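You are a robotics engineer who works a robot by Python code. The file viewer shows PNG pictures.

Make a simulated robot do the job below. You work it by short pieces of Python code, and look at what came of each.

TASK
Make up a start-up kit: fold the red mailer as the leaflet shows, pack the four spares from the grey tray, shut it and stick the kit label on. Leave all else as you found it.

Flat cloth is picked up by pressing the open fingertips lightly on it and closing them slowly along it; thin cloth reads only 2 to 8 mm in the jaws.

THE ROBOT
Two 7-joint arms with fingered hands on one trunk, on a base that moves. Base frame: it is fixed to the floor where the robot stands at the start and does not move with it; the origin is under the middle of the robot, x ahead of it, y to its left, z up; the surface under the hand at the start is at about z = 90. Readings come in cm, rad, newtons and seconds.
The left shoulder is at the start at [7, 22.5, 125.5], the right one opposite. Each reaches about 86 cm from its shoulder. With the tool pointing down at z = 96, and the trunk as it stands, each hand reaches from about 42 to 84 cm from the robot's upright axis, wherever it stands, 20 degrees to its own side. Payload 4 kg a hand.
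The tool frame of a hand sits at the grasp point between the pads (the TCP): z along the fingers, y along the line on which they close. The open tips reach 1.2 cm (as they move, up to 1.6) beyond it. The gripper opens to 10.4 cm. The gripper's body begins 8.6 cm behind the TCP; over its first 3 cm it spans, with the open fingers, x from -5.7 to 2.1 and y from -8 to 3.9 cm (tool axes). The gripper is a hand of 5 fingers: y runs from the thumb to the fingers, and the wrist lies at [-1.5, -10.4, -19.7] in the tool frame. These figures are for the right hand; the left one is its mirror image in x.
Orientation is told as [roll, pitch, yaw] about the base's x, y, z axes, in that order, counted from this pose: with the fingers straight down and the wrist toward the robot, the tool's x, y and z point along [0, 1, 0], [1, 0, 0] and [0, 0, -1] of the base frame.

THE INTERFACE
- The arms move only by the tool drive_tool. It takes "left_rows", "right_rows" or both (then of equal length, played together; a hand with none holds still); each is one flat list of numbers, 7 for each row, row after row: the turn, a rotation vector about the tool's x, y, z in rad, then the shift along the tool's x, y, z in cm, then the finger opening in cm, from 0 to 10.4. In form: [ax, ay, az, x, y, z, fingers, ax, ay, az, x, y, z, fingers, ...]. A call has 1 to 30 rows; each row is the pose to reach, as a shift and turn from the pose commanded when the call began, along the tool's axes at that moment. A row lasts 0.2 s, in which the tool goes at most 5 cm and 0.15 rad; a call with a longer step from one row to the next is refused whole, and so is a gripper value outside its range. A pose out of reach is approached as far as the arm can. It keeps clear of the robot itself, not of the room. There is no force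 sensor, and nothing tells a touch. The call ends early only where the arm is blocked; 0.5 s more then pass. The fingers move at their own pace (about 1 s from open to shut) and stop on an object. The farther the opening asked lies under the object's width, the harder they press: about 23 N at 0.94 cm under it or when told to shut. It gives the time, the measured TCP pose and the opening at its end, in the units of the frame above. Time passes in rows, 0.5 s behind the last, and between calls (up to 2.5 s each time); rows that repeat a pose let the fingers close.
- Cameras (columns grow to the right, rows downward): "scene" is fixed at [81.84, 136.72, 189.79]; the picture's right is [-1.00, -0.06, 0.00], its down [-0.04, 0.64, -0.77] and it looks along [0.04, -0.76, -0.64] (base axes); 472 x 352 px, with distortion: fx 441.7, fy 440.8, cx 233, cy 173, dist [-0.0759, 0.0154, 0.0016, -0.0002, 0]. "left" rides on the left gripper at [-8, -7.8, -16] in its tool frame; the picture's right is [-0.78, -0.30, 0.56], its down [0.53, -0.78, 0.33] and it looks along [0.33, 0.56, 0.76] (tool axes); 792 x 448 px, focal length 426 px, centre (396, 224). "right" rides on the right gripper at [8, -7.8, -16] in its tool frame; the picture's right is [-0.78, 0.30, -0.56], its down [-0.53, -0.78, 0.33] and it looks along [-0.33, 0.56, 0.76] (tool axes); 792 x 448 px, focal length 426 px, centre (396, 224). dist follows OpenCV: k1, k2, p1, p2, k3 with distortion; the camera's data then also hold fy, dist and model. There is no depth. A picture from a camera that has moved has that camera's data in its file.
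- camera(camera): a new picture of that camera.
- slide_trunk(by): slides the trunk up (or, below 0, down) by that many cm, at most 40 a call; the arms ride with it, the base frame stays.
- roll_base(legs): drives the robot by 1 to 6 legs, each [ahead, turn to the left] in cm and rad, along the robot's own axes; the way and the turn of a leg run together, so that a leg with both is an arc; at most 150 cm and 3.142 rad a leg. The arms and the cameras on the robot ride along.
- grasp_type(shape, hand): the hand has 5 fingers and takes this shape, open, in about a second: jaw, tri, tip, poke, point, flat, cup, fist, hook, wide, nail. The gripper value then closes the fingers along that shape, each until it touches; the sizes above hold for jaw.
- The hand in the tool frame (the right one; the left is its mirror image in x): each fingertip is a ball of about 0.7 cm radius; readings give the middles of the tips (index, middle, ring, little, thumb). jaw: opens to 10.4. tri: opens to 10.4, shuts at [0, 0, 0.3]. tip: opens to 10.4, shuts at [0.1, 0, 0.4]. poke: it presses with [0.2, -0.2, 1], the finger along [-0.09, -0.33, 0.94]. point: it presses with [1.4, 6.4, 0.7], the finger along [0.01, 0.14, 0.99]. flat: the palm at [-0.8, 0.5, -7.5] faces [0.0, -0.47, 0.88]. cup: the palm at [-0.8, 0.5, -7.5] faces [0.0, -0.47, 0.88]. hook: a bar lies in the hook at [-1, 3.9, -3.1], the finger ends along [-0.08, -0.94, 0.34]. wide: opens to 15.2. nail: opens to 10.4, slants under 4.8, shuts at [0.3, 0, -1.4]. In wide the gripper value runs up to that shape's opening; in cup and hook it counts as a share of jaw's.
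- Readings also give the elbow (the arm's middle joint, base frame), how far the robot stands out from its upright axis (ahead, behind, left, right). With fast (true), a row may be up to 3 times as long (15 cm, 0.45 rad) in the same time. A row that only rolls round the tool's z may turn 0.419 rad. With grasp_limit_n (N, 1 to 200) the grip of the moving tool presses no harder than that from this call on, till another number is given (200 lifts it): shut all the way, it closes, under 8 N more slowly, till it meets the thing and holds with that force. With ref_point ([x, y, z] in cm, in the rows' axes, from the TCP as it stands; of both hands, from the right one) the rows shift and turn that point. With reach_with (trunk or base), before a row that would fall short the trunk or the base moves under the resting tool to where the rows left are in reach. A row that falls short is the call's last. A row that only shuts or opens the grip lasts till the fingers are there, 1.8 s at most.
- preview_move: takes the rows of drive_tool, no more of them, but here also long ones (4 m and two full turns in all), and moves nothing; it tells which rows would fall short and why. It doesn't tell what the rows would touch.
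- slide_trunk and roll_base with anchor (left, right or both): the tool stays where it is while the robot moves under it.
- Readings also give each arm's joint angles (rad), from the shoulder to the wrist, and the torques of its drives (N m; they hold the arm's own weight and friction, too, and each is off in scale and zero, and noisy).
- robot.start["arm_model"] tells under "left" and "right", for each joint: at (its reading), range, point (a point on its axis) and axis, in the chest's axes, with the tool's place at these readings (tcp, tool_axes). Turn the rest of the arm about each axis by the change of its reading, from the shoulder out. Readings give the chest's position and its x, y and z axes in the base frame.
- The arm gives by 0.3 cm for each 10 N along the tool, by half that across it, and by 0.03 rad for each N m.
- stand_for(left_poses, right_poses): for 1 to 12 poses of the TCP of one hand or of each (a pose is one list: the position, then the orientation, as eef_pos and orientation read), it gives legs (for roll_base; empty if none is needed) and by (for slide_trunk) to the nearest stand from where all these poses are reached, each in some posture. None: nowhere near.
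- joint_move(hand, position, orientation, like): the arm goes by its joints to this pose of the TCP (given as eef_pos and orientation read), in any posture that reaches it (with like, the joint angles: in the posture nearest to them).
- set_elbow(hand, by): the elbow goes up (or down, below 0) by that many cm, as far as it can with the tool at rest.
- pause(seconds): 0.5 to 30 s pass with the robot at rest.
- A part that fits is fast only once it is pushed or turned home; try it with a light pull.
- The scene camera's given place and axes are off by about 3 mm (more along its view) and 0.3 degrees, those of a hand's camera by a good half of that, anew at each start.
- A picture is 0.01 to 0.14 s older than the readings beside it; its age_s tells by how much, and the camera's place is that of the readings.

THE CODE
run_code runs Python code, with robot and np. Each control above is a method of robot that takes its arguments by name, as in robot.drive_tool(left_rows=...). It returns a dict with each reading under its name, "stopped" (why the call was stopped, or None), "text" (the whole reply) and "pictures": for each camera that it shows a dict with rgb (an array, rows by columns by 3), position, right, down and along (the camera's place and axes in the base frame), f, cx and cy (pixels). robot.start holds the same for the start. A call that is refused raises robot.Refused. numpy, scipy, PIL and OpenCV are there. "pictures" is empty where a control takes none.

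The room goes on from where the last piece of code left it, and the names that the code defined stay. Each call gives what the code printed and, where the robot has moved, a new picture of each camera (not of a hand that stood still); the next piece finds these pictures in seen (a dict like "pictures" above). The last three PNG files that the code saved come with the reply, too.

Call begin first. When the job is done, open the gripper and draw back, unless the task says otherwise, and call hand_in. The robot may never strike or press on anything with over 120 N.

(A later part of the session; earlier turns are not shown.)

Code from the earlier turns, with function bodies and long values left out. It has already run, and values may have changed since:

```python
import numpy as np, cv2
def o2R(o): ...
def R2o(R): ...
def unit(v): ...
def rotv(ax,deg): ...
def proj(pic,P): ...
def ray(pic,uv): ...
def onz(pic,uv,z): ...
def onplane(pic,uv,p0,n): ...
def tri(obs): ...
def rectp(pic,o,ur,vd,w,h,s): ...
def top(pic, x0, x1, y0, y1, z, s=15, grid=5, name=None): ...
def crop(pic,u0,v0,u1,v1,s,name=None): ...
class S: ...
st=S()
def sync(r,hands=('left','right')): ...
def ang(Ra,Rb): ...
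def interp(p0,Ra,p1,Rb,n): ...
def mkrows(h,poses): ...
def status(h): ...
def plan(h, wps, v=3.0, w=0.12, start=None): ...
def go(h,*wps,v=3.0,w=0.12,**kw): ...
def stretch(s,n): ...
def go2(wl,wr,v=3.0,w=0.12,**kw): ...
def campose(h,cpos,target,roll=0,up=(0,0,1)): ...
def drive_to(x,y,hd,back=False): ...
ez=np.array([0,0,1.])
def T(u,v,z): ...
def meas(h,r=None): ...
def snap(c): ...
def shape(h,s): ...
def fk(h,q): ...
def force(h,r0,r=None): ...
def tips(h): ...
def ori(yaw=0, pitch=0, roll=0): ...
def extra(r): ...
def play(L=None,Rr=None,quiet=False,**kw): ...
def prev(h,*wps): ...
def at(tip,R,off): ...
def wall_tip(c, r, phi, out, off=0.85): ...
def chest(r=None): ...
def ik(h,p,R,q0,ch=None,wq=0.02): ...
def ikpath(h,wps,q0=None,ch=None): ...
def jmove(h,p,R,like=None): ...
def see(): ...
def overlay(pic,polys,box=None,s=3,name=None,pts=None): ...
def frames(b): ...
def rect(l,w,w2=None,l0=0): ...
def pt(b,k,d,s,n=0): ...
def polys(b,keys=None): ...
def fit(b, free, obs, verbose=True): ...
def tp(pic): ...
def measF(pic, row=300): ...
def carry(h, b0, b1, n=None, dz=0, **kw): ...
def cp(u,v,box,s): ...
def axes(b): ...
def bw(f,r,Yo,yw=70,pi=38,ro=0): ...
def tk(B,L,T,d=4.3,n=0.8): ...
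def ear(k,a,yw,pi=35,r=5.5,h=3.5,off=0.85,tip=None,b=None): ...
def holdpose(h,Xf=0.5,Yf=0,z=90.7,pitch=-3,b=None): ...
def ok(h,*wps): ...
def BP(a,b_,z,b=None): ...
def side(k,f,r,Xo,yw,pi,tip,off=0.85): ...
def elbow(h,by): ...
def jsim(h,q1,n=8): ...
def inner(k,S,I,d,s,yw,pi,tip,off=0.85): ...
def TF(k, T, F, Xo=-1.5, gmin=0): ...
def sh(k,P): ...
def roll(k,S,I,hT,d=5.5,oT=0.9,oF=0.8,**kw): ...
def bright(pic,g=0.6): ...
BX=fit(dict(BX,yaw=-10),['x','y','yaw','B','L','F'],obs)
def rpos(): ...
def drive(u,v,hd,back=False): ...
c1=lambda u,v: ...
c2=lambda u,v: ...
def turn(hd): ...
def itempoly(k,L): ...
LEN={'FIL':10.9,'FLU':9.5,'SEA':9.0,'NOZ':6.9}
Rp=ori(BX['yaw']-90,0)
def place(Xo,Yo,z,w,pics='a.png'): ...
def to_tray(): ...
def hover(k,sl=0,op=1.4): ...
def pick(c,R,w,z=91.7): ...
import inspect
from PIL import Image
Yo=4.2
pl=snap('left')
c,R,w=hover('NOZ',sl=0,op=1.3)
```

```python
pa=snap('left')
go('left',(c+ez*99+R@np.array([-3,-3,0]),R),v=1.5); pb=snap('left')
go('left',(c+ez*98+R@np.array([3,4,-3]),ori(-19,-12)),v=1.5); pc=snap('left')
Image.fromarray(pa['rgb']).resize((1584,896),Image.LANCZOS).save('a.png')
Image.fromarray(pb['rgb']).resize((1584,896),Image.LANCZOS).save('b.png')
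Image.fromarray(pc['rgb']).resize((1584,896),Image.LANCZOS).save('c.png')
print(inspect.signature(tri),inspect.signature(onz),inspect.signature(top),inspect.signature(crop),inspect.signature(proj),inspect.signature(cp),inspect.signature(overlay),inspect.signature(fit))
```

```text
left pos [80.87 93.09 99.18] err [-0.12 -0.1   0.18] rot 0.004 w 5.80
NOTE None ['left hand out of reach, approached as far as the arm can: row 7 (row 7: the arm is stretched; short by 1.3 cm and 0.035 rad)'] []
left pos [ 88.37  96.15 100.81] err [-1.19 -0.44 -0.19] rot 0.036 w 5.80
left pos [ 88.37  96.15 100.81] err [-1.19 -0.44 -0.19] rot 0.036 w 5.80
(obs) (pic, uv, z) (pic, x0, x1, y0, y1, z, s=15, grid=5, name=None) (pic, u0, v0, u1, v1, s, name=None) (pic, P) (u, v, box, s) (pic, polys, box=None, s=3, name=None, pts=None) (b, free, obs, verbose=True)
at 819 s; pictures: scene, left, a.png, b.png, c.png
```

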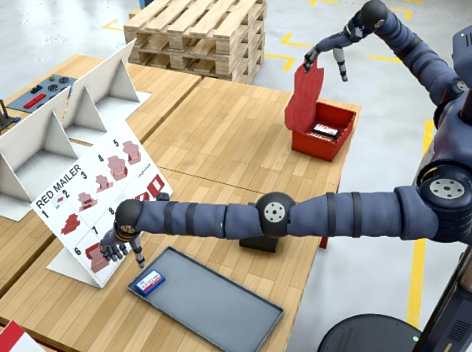

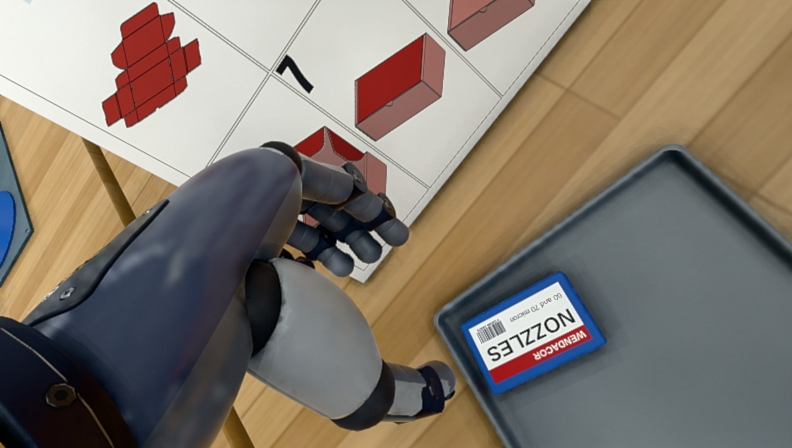

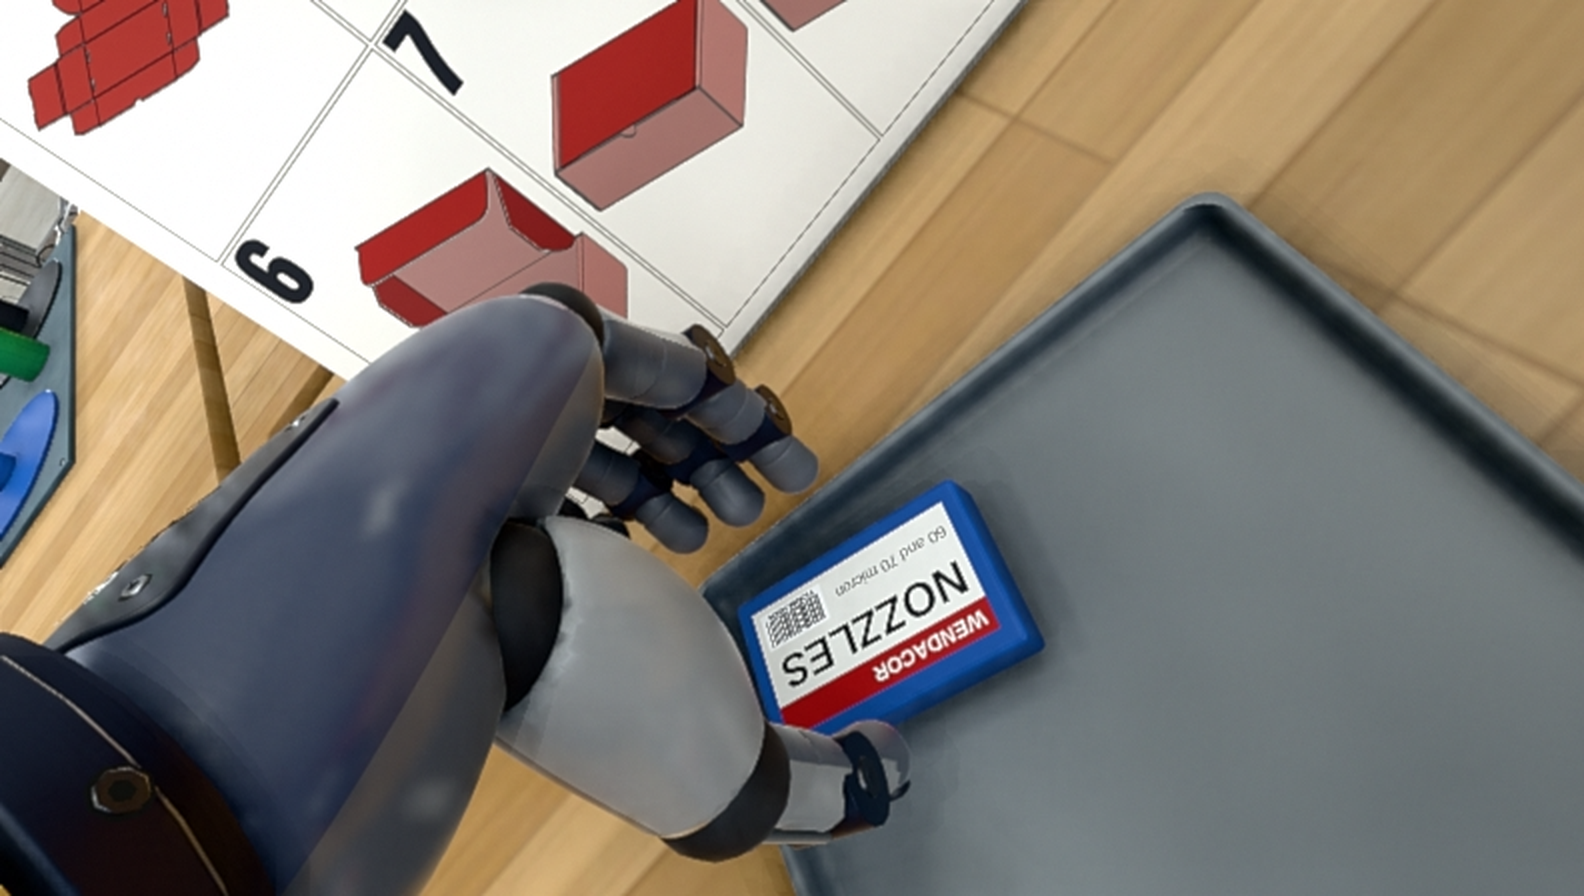

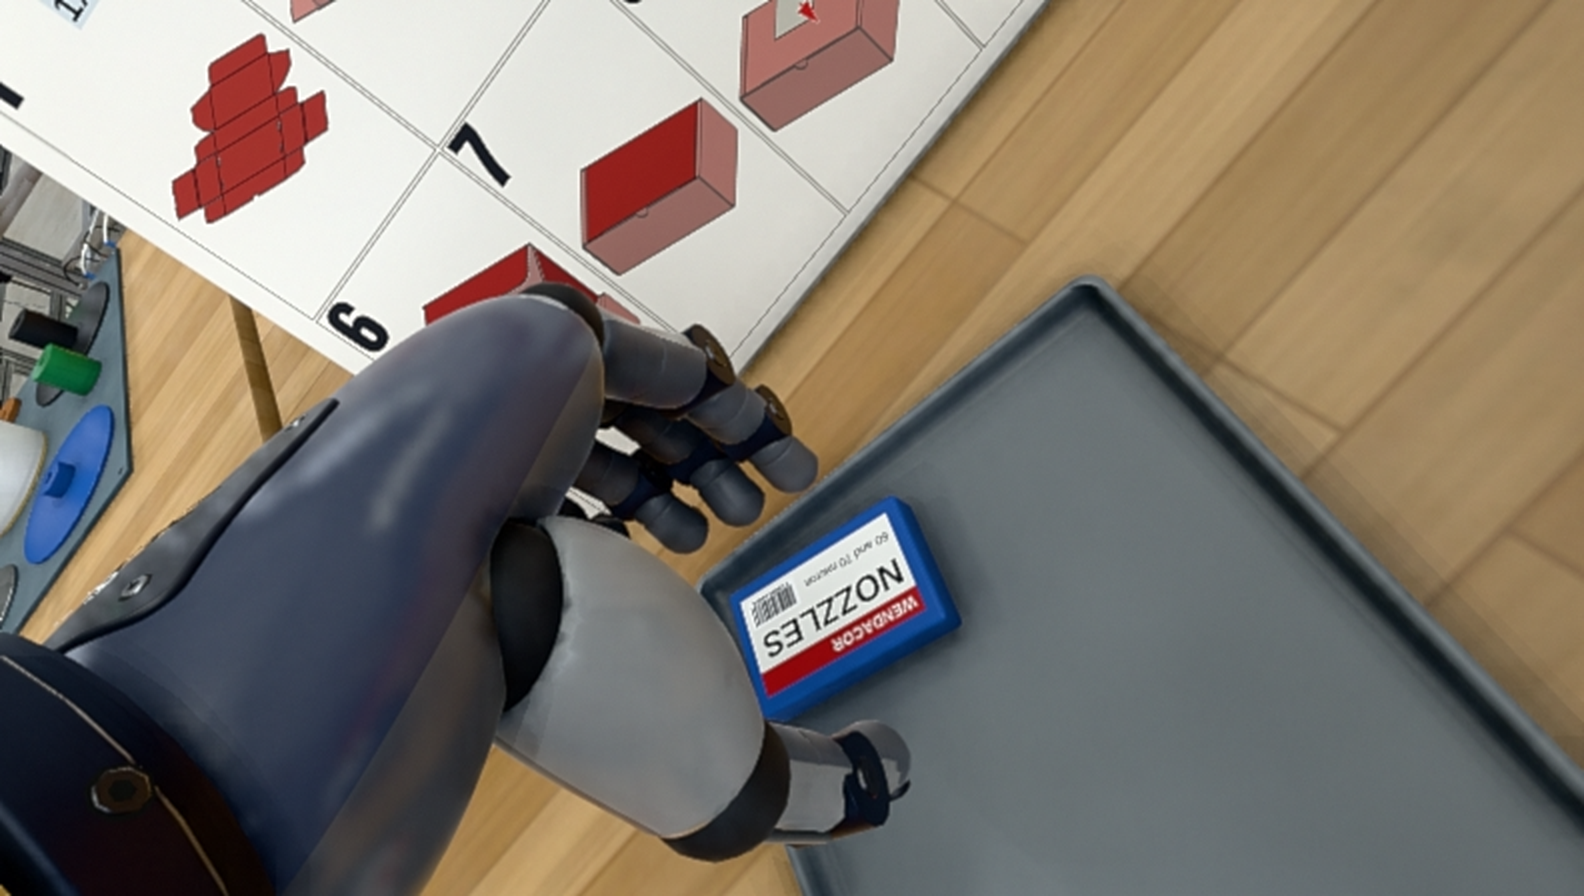

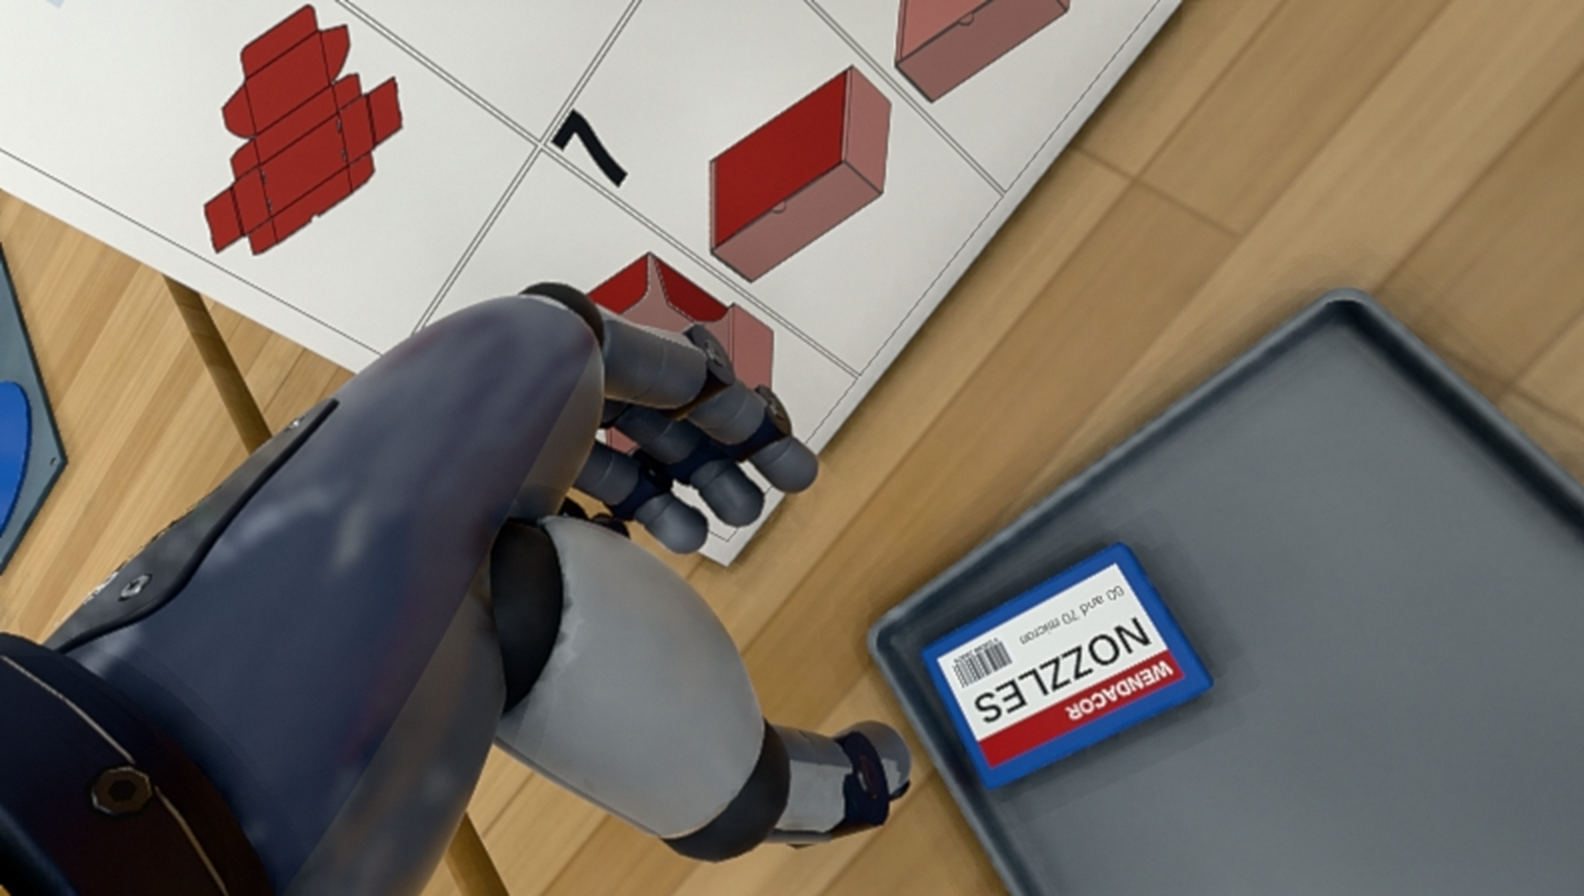

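```python
go('left',(c+ez*100,R),v=1.5)
h2=lambda u,v:((u-0.5)/2,(v-0.5)/2)
print(tri([(pa,h2(1208,199)),(pb,h2(1087,281)),(pc,h2(1341,295))]))
print(tri([(pa,h2(947,482)),(pb,h2(893,498)),(pc,h2(1122,545))]))
print(tri([(pa,h2(741,611)),(pb,h2(726,586)),(pc,h2(924,655))]))
print(tri([(pa,h2(707,590)),(pb,h2(704,584)),(pc,h2(876,638))]))
top(pc,76,94,86,103,91.6,s=40,grid=1,name='a.png')
```

```text
left pos [83.45 94.51 99.64] err [-1.35 -0.54 -0.36] rot 0.029 w 5.80
(array([86.15398648, 81.84504095, 91.15777653]), [0.05, 0.06, 0.07])
(array([85.94790668, 91.07024773, 91.85810282]), [0.07, 0.06, 0.02])
(array([87.98818257, 97.30943061, 92.57304531]), [0.24, 0.28, 0.12])
(array([89.87967692, 98.3238637 , 91.51835956]), [0.11, 0.08, 0.19])
at 821 s; pictures: scene, left, a.png
```

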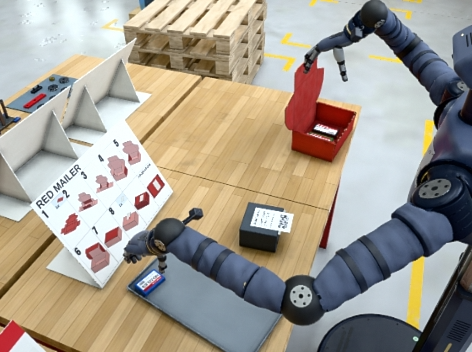

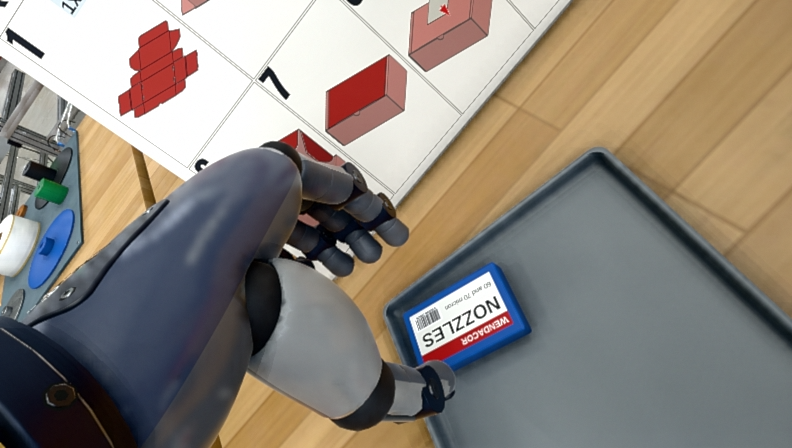

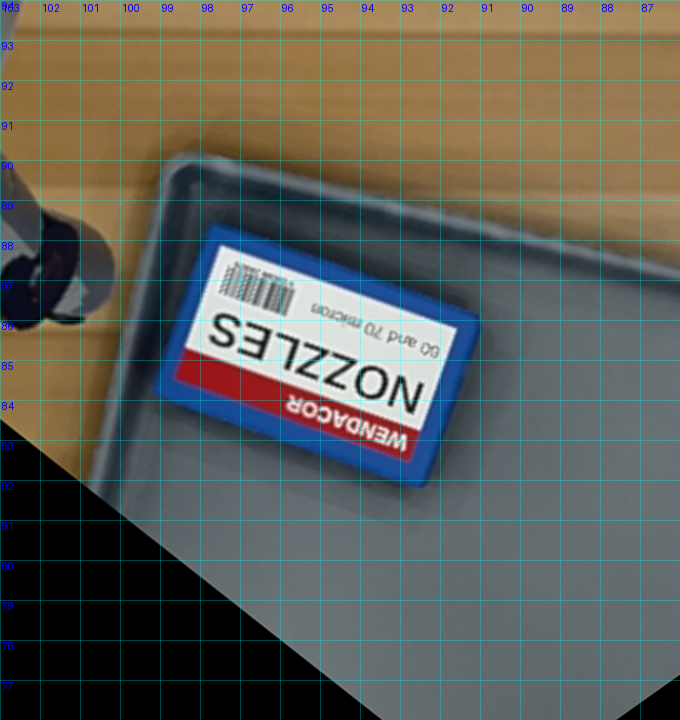

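```python
r=robot.pause(seconds=0.5); sync(r); print(status('left'))
c2=np.array([84.85,95.0,0])+R@np.array([-0.6,-0.35,0])
go('left',(c2+ez*97,R,5.6),v=1.5)
go('left',(c2+ez*93.3,R,5.6,3),v=1.0)
pl=snap('left'); overlay(pl,[itempoly('NOZ',LEN['NOZ'])],None,1.5,'a.png',pts=tips('left')*[1,1,0]+ez*92.0); print(np.round(tips('left'),1))
```

```text
left pos [83.48 94.52 99.64] err [0. 0. 0.] rot 0.000 w 5.80
left pos [84.51 94.52 97.08] err [ 0.18 -0.03  0.08] rot 0.001 w 5.63
left pos [84.46 94.48 93.38] err [ 0.13 -0.07  0.08] rot 0.004 w 5.63
[[87.6 92.8 93. ]
 [88.1 94.4 93. ]
 [88.7 95.9 93.4]
 [89.5 97.3 94.6]
 [81.1 95.7 93.1]]
at 823 s; pictures: scene, left, a.png
```

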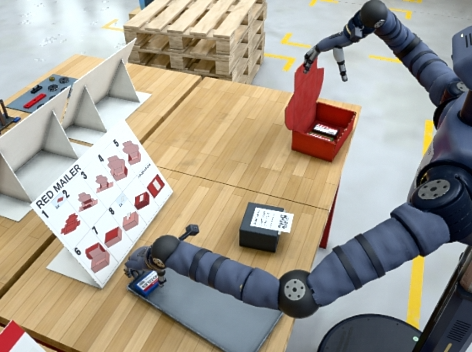

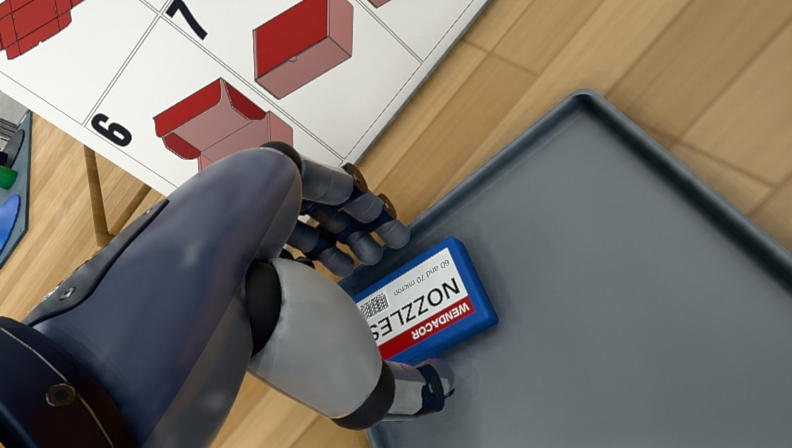

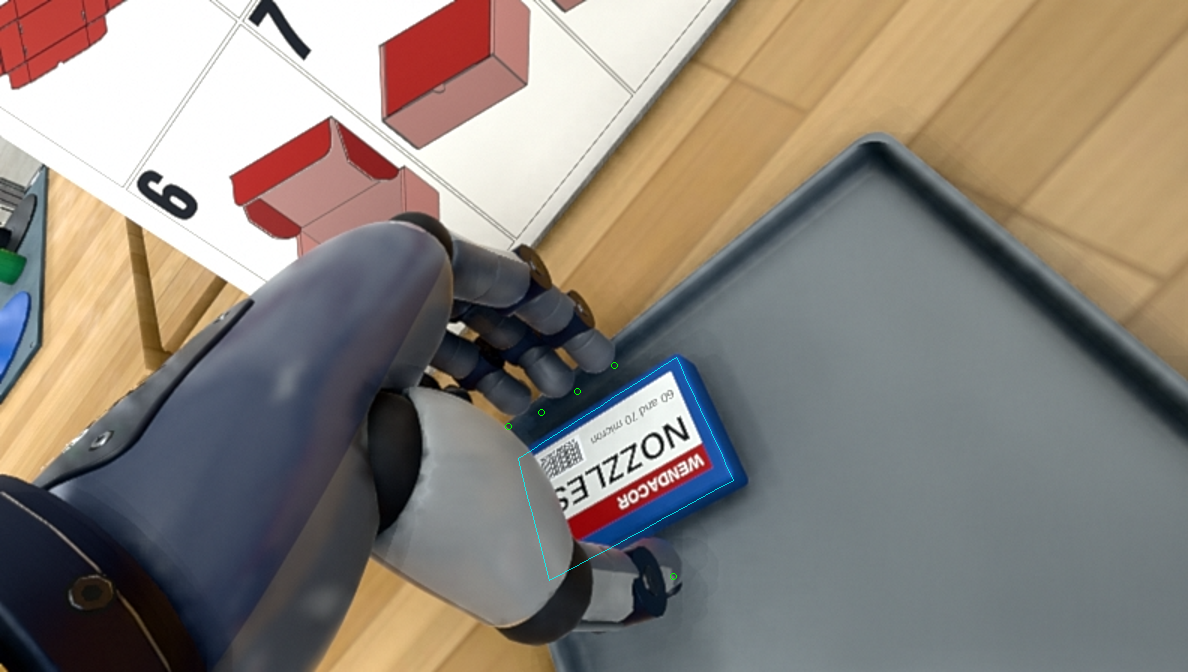

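```python
r0=st.last
go('left',(c2+ez*91.8,R),v=0.5); print(np.round(tips('left')[:,2],2), np.round(force('left',r0),1))
go('left',(None,None,4.2,4),(None,None,2.9,2),(None,None,None,3),grasp_limit_n=14); print(st.last['left_fingertips'])
go('left',(c2+ez*94.2,R),v=0.6); go('left',(c2+ez*108+[-4,0,0],R),v=2)
```

```text
left pos [84.47 94.55 92.  ] err [ 0.14 -0.    0.2 ] rot 0.005 w 5.58
[91.65 91.6  92.01 93.27 91.68] [-2.   1.2  2.6]
left pos [84.48 94.66 91.89] err [0.16 0.11 0.09] rot 0.003 w 4.05
[[-0.55, 2.94, 0.37], [1.11, 2.85, 0.39], [2.79, 2.93, -0.01], [4.22, 2.37, -1.21], [-0.15, -2.72, 0.31]]
left pos [84.44 94.61 94.35] err [0.12 0.07 0.15] rot 0.003 w 4.05
left pos [ 80.36  94.59 108.03] err [0.03 0.04 0.03] rot 0.003 w 4.04
at 830 s; pictures: scene, left
```

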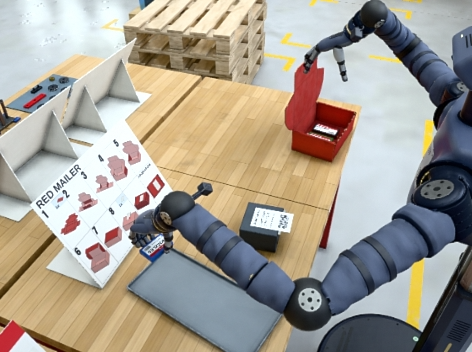

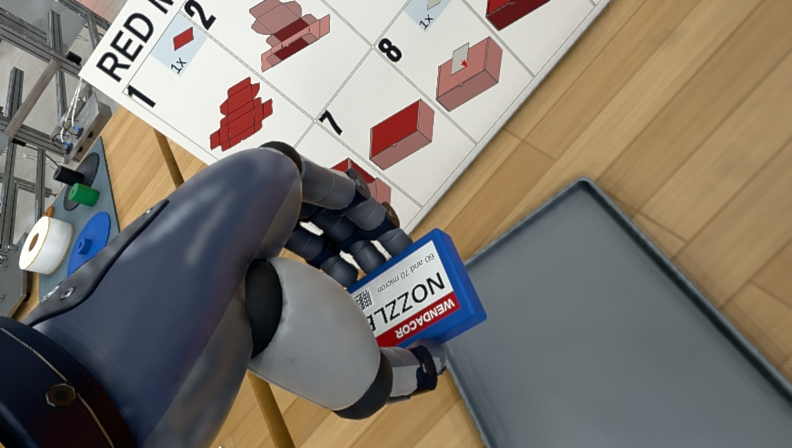

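```python
go('left',([58,90,108],ori(-10,0))); turn(-58)
Yo=-4.2
print(ok('left',(BP(-1,22,106),Rp),(BP(0.0,Yo,104),Rp),(BP(0.0,Yo,93),Rp)))
go('left',(BP(-1,22,106),Rp),(BP(0.0,Yo,104),Rp),v=2)
go('left',(BP(0.0,Yo,97),Rp),v=1.5)
pl=snap('left'); overlay(pl,polys(BX,['base','F','B','L','IL','IR']),None,1.5,'a.png',pts=tips('left'))
```

```text
left pos [ 58.18  90.14 108.06] err [0.18 0.14 0.06] rot 0.004 w 3.94
None [] [ 11.6  61.7 -58.2] left pos [ 62.65  42.48 107.99] err [0. 0. 0.] rot 0.000 w 3.99
None
left pos [ 54.58   6.59 104.1 ] err [0.01 0.01 0.1 ] rot 0.002 w 3.89
left pos [54.55  6.65 97.03] err [-0.02  0.07  0.03] rot 0.002 w 3.89
at 840 s; pictures: scene, right, left, a.png
```

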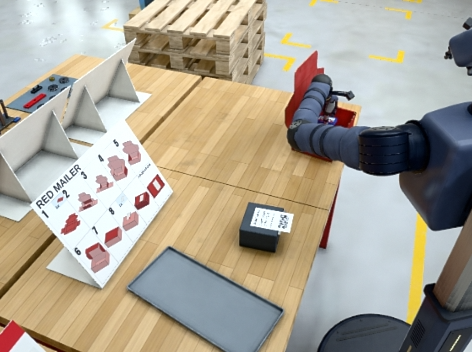

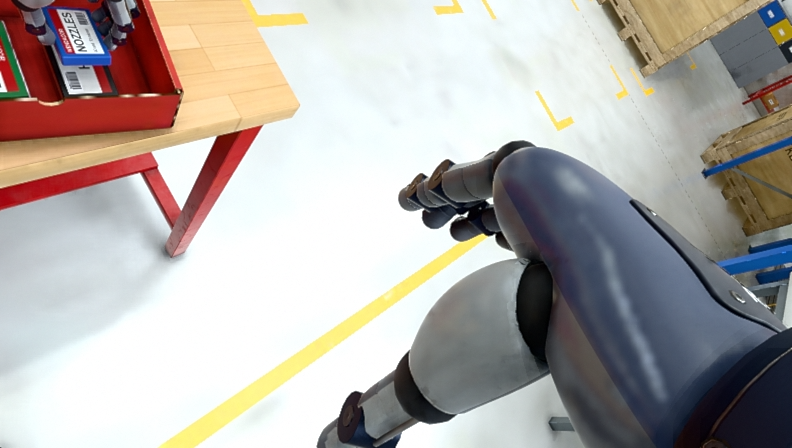

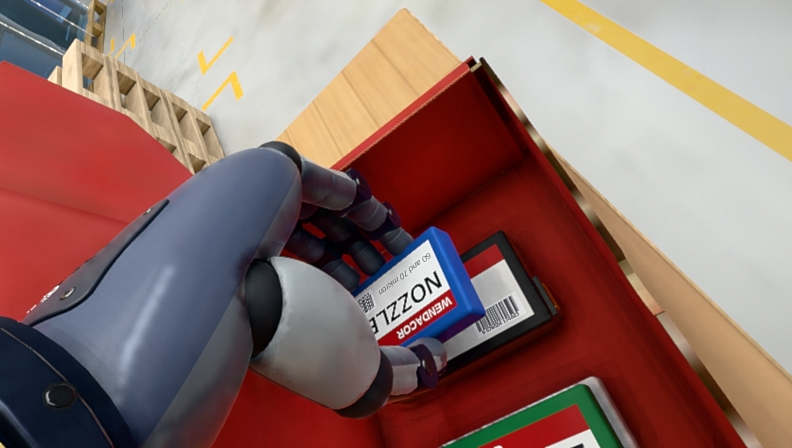

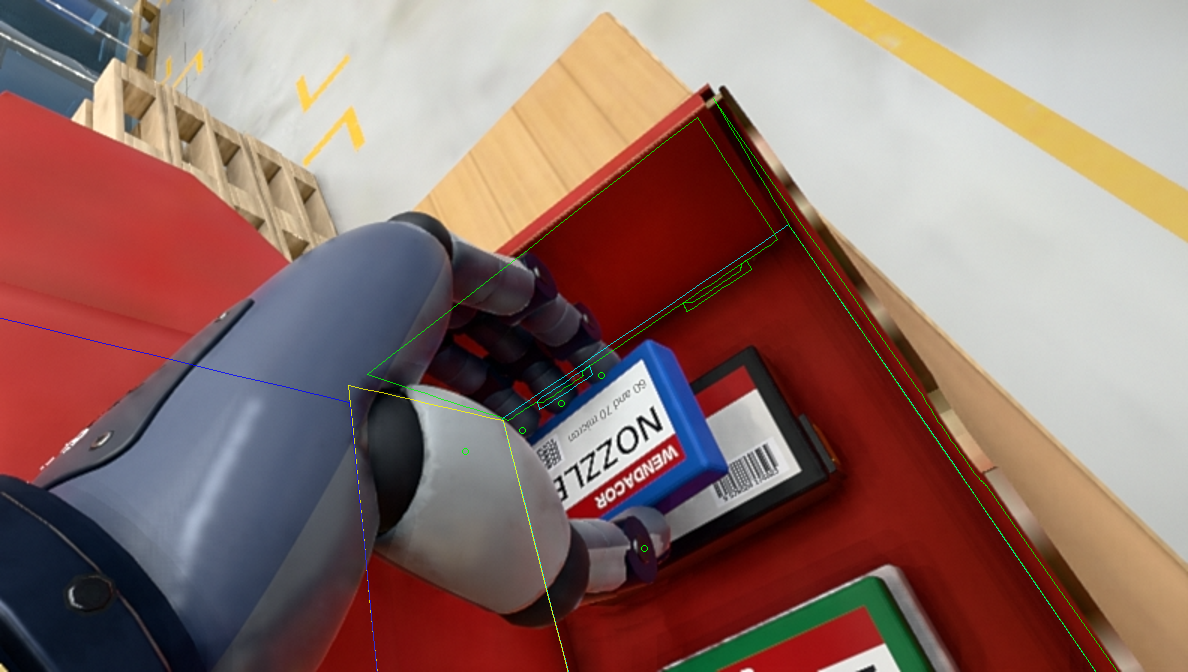

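```python
place(-0.2,-4.2,93.9,4.3)
pl=snap('left'); overlay(pl,polys(BX,['base','F','B','L','IL','IR']),None,1.5,'a.png',pts=tips('left'))
```

```text
left pos [54.37  6.67 96.01] err [-0.    0.06  0.11] rot 0.003 w 3.89
left pos [54.23  6.6  94.02] err [-0.14 -0.02  0.12] rot 0.004 w 3.85
F [-0.2 -0.9  1.8]
left pos [54.31  6.71 93.83] err [-0.06  0.1  -0.07] rot 0.002 w 5.29
left pos [54.38  6.69 97.02] err [0.01 0.08 0.12] rot 0.002 w 5.29
left pos [ 53.78   6.77 104.04] err [-0.1   0.08  0.04] rot 0.001 w 5.29
at 847 s; pictures: scene, left, a.png
```

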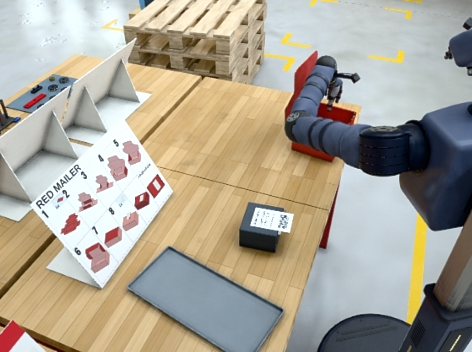

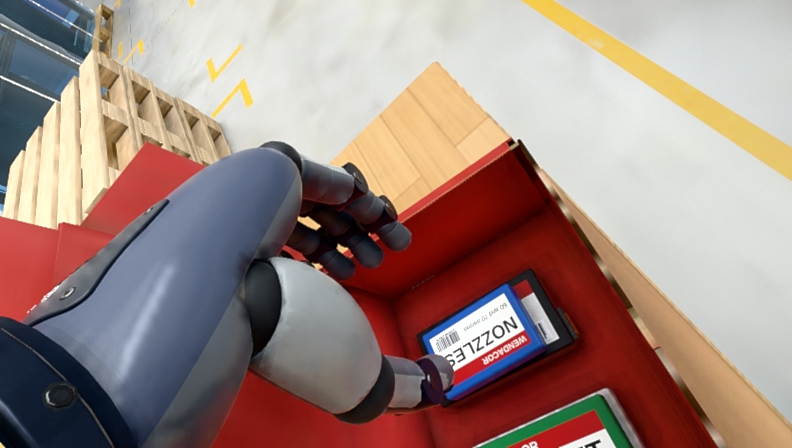

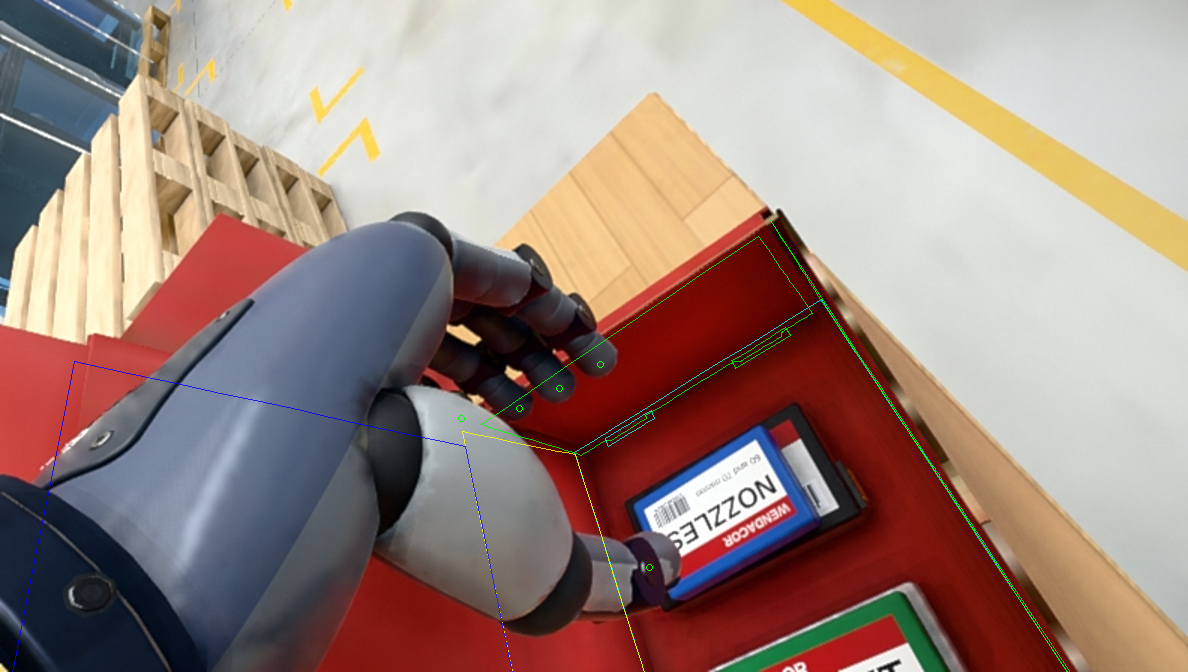

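```python
go('left',(BP(-1,22,108),Rp),([55,43,112],ori(-62,0)),v=3); turn(-20)
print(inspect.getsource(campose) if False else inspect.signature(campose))
R_=ori(-10,0)
print(ok('left',([56,76,110],R_)))
go('left',([56,76,110],R_,10.4),grasp_limit_n=200); pa=snap('left')
go('left',([48,72,104],ori(-20,15))); pb=snap('left')
Image.fromarray(pa['rgb']).resize((1584,896),Image.LANCZOS).save('a.png')
Image.fromarray(pb['rgb']).resize((1584,896),Image.LANCZOS).save('b.png')
```

```text
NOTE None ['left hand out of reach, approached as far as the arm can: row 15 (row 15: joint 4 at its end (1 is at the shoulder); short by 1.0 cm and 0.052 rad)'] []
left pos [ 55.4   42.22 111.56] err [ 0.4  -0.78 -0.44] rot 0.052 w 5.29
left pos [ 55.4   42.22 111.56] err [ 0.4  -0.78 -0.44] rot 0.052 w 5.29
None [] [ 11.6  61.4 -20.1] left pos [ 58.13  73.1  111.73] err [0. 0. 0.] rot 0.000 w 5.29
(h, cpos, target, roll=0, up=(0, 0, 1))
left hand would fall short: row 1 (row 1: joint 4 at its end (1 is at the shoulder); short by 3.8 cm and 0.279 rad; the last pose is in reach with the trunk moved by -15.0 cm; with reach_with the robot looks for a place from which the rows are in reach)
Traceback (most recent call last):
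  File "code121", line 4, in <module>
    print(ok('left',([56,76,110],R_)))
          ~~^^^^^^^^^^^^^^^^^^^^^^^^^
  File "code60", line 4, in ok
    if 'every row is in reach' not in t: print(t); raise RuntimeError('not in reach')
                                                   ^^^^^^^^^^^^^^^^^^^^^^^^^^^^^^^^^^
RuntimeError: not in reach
at 853 s; pictures: scene, right, left
```

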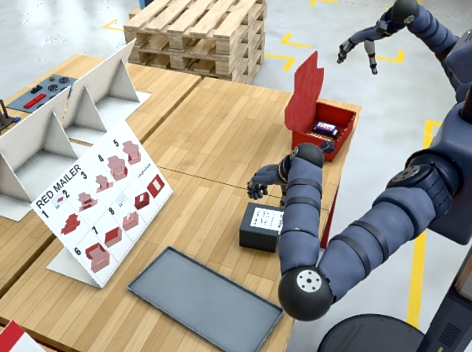

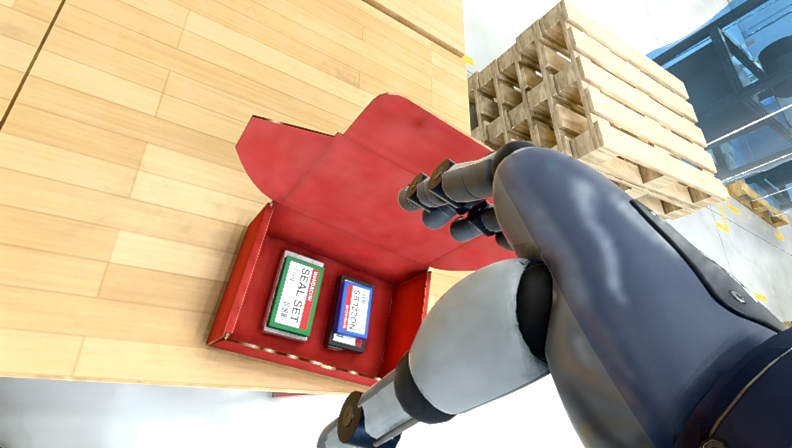

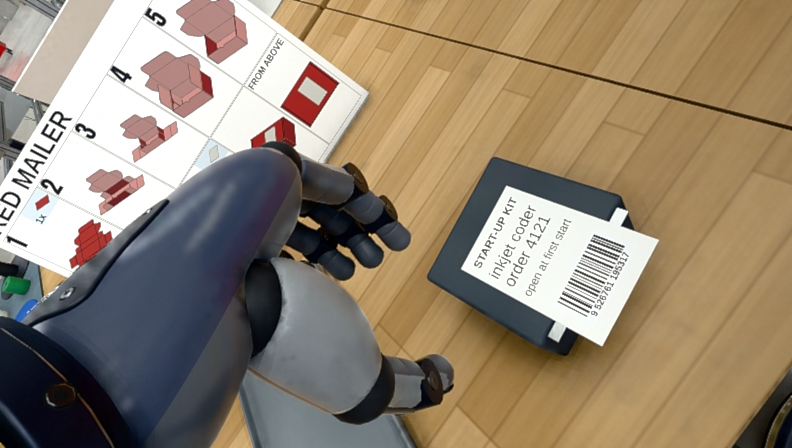

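```python
pa=snap('left')
ok('left',([68,78,106],ori(-15,-10)))
go('left',([68,78,106],ori(-15,-10),10.4),grasp_limit_n=200); pb=snap('left')
ok('left',([64,78,102],ori(-55,25)))
go('left',([64,78,102],ori(-55,25))); pc=snap('left')
Image.fromarray(pa['rgb']).resize((1584,896),Image.LANCZOS).save('a.png')
Image.fromarray(pb['rgb']).resize((1584,896),Image.LANCZOS).save('b.png')
Image.fromarray(pc['rgb']).resize((1584,896),Image.LANCZOS).save('c.png')
```

```text
left pos [ 68.05  78.08 105.87] err [ 0.05  0.08 -0.13] rot 0.005 w 9.69
left pos [ 63.95  77.95 101.87] err [-0.05 -0.05 -0.13] rot 0.002 w 9.64
at 857 s; pictures: scene, left, a.png, b.png, c.png
```

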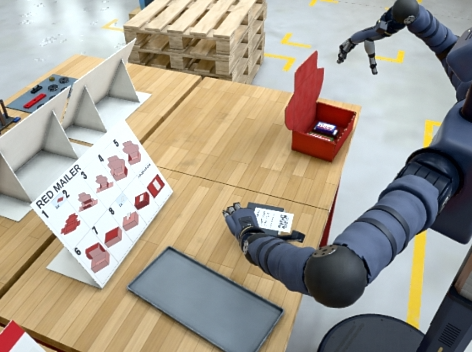

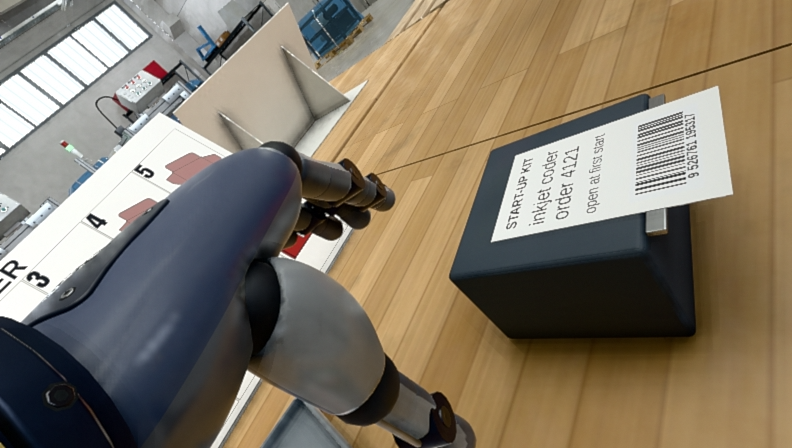

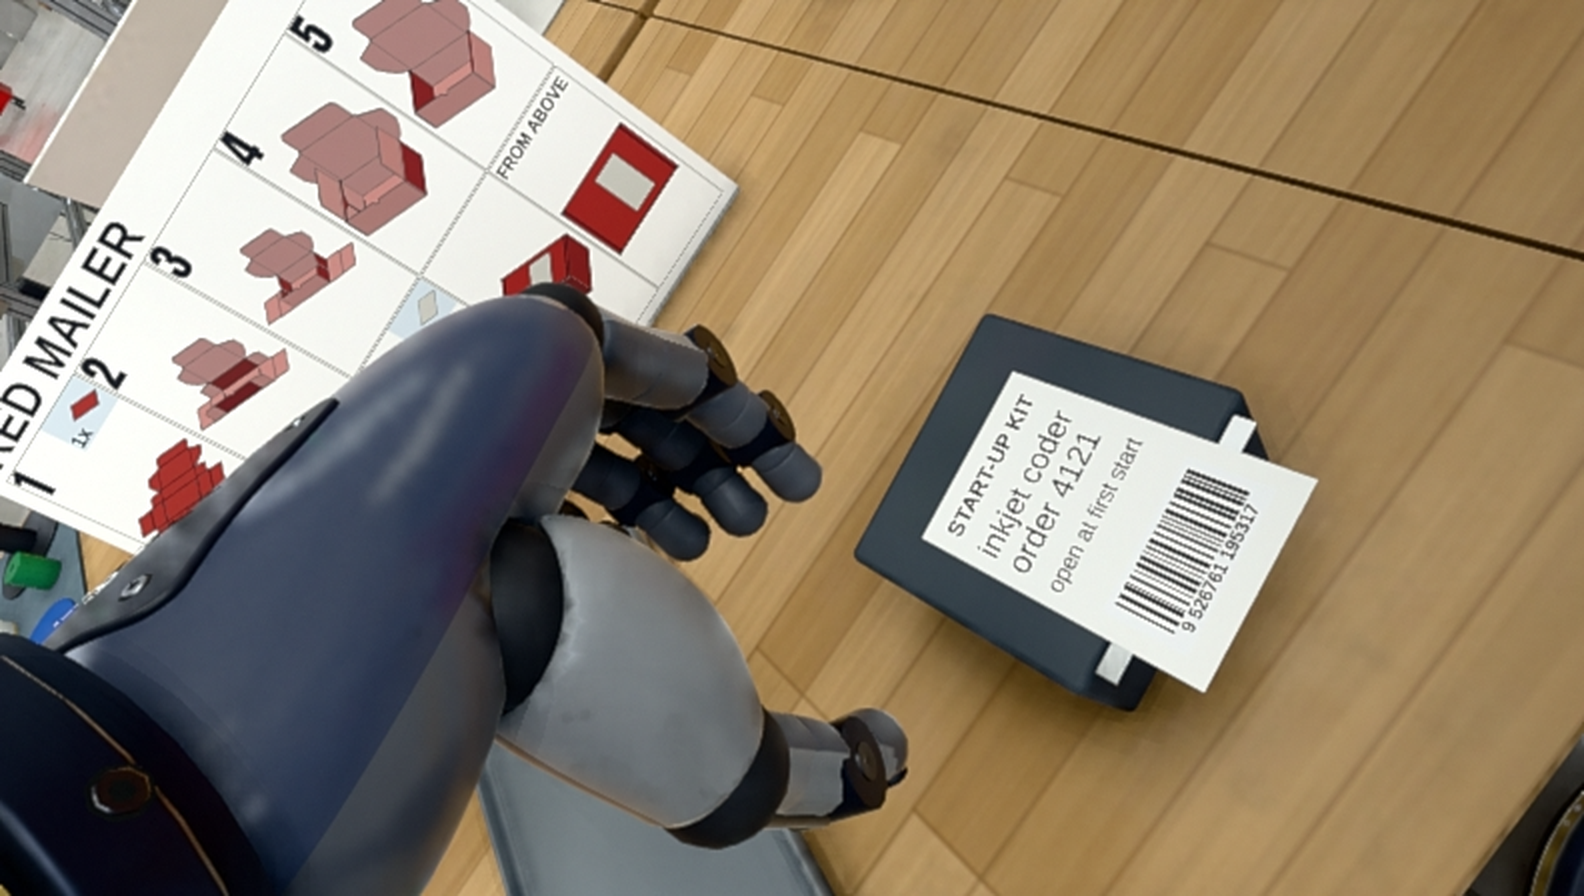

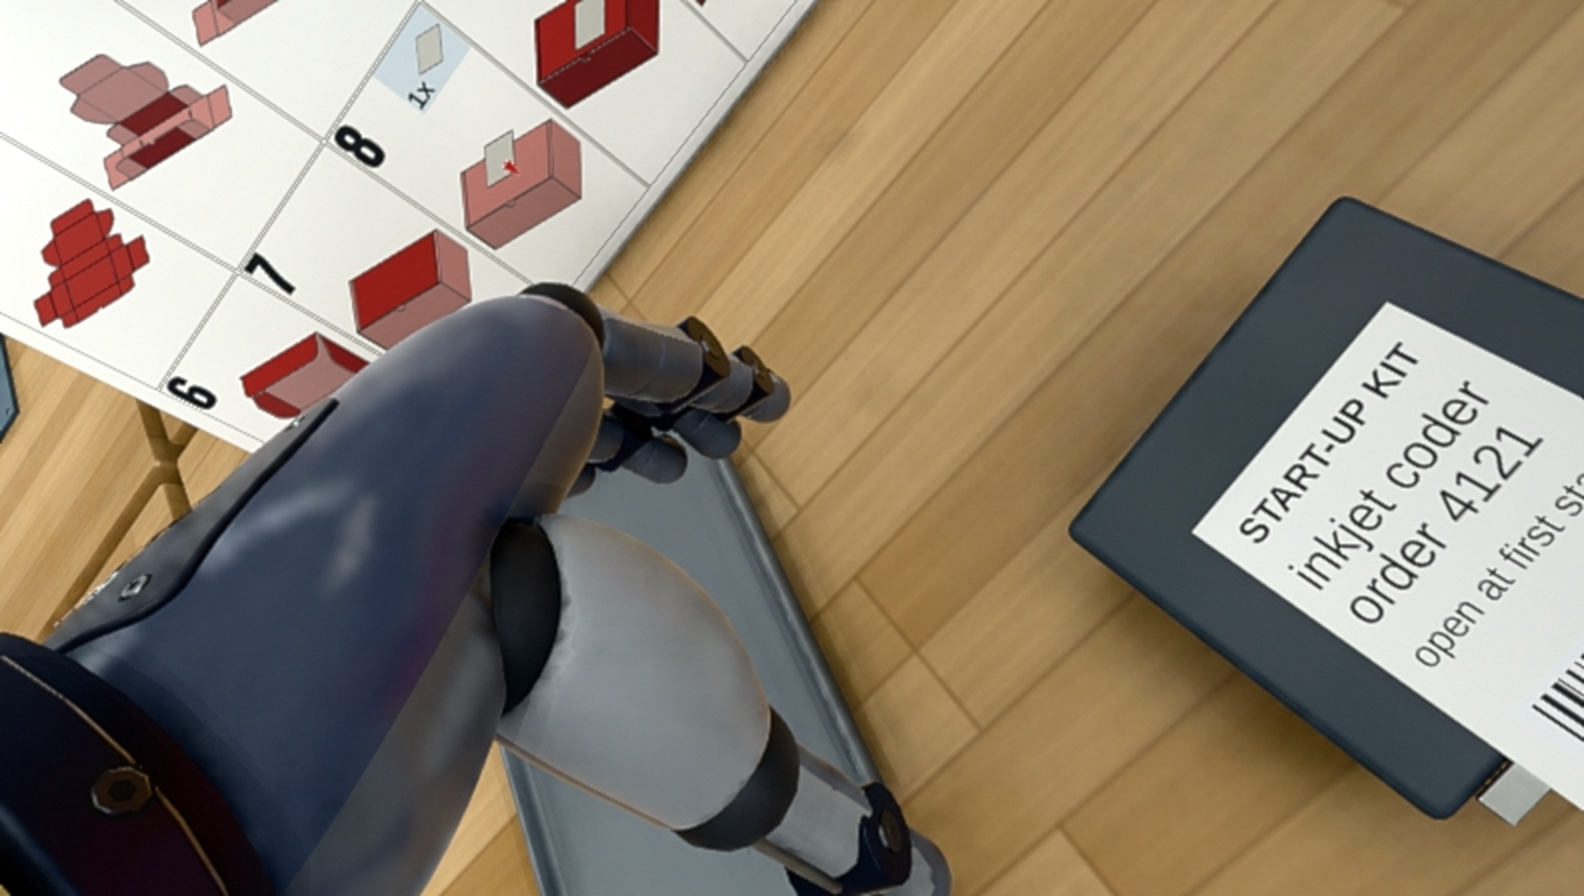

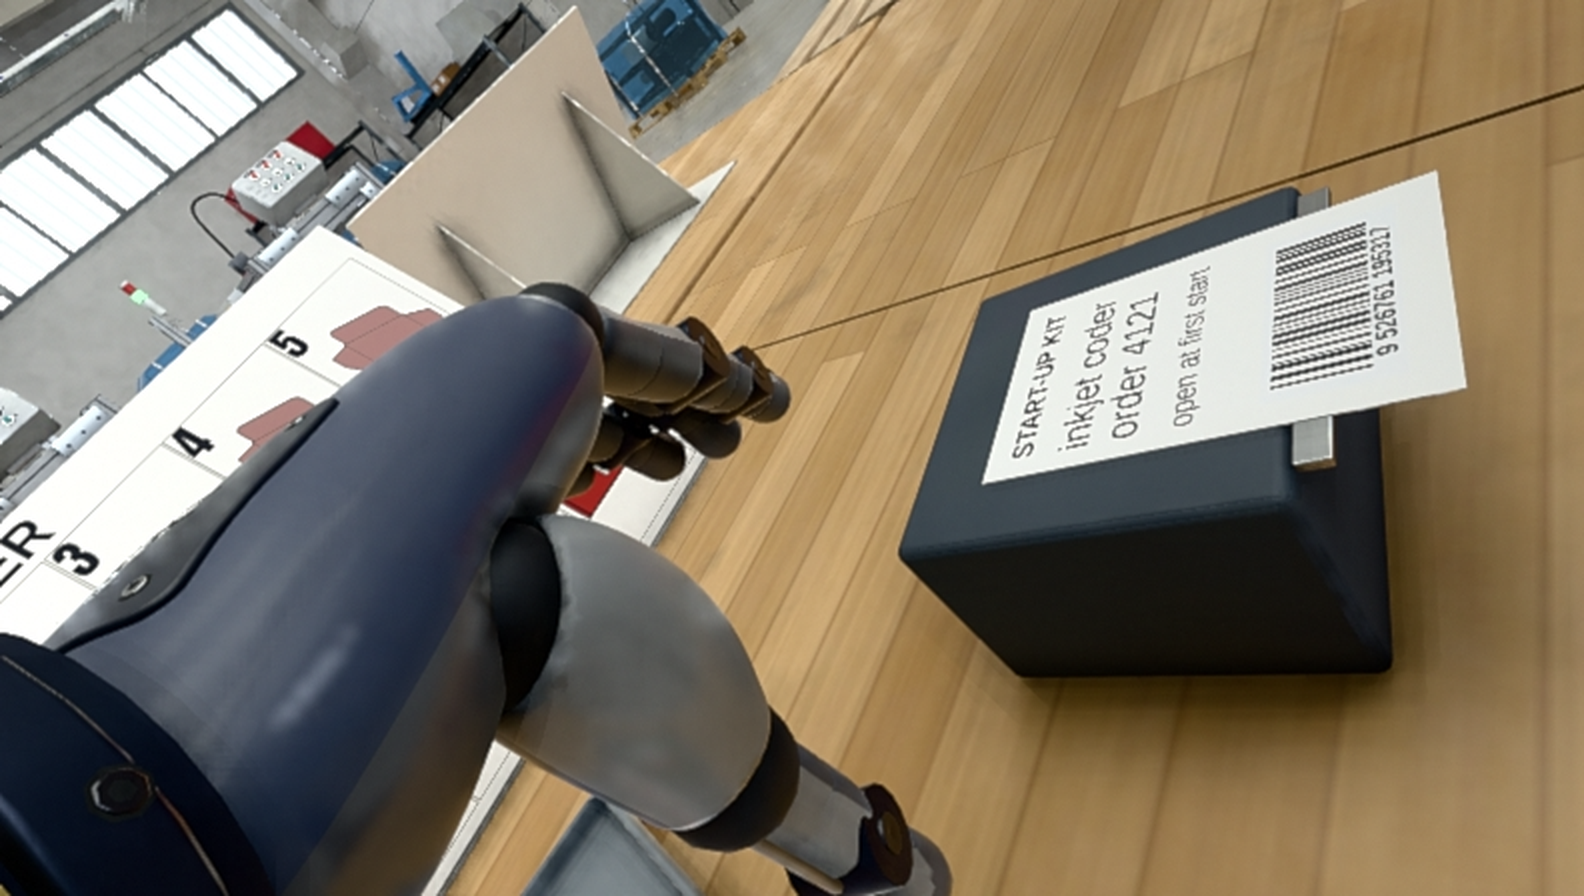

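```python
LB={}
LB['farL']=tri([(pa,h2(921,538)),(pb,h2(1191,532)),(pc,h2(982,484))])
LB['farR']=tri([(pa,h2(1012,372)),(pb,h2(1387,302)),(pc,h2(1030,310))])
LB['nearL']=tri([(pa,h2(1205,692)),(pc,h2(1467,387))])
LB['nearR']=tri([(pa,h2(1318,480)),(pc,h2(1437,170))])
LB['barL']=tri([(pa,h2(1117,685)),(pb,h2(1514,824)),(pc,h2(1334,458))])
LB['barR']=tri([(pa,h2(1256,422)),(pc,h2(1328,187))])
for k,v in LB.items(): print(k,np.round(v[0],2),v[1])
P=lambda k:LB[k][0]
print(np.linalg.norm(P('farL')-P('farR')),np.linalg.norm(P('nearL')-P('nearR')),np.linalg.norm(P('farL')-P('nearL')),np.linalg.norm(P('farR')-P('nearR')))
d=P('farL')+P('farR')-P('nearL')-P('nearR'); print(np.degrees(np.arctan2(d[1],d[0])))
ok('left',([62,76,122],ori(-25,20)))
go('left',([62,76,122],ori(-25,20)))
print(status('right'), np.round(meas('right')[1],2), st.last['left_joints'] if 'left_joints' in st.last else [k for k in st.last])
```

```text
farL [64.66 71.1  97.86] [0.06, 0.16, 0.16]
farR [65.41 63.63 97.99] [0.06, 0.19, 0.16]
nearL [53.22 69.89 98.  ] [0.02, 0.02]
nearR [54.01 62.45 98.06] [0.03, 0.03]
barL [55.63 71.26 97.62] [0.11, 0.22, 0.2]
barR [56.56 61.53 97.92] [0.04, 0.04]
7.513456270113725 7.483995208941593 11.50883457505194 11.458383397620942
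5.984051174132069
left hand would fall short: row 1 (row 1: joint 2, 4, 5 at its end (1 is at the shoulder); short by 2.0 cm and 0.052 rad; the last pose is in reach with the trunk moved by -5.0 cm; with reach_with the robot looks for a place from which the rows are in reach)
Traceback (most recent call last):
  File "code123", line 12, in <module>
    ok('left',([62,76,122],ori(-25,20)))
    ~~^^^^^^^^^^^^^^^^^^^^^^^^^^^^^^^^^^
  File "code60", line 4, in ok
    if 'every row is in reach' not in t: print(t); raise RuntimeError('not in reach')
                                                   ^^^^^^^^^^^^^^^^^^^^^^^^^^^^^^^^^^
RuntimeError: not in reach
at 859 s; pictures: scene
```

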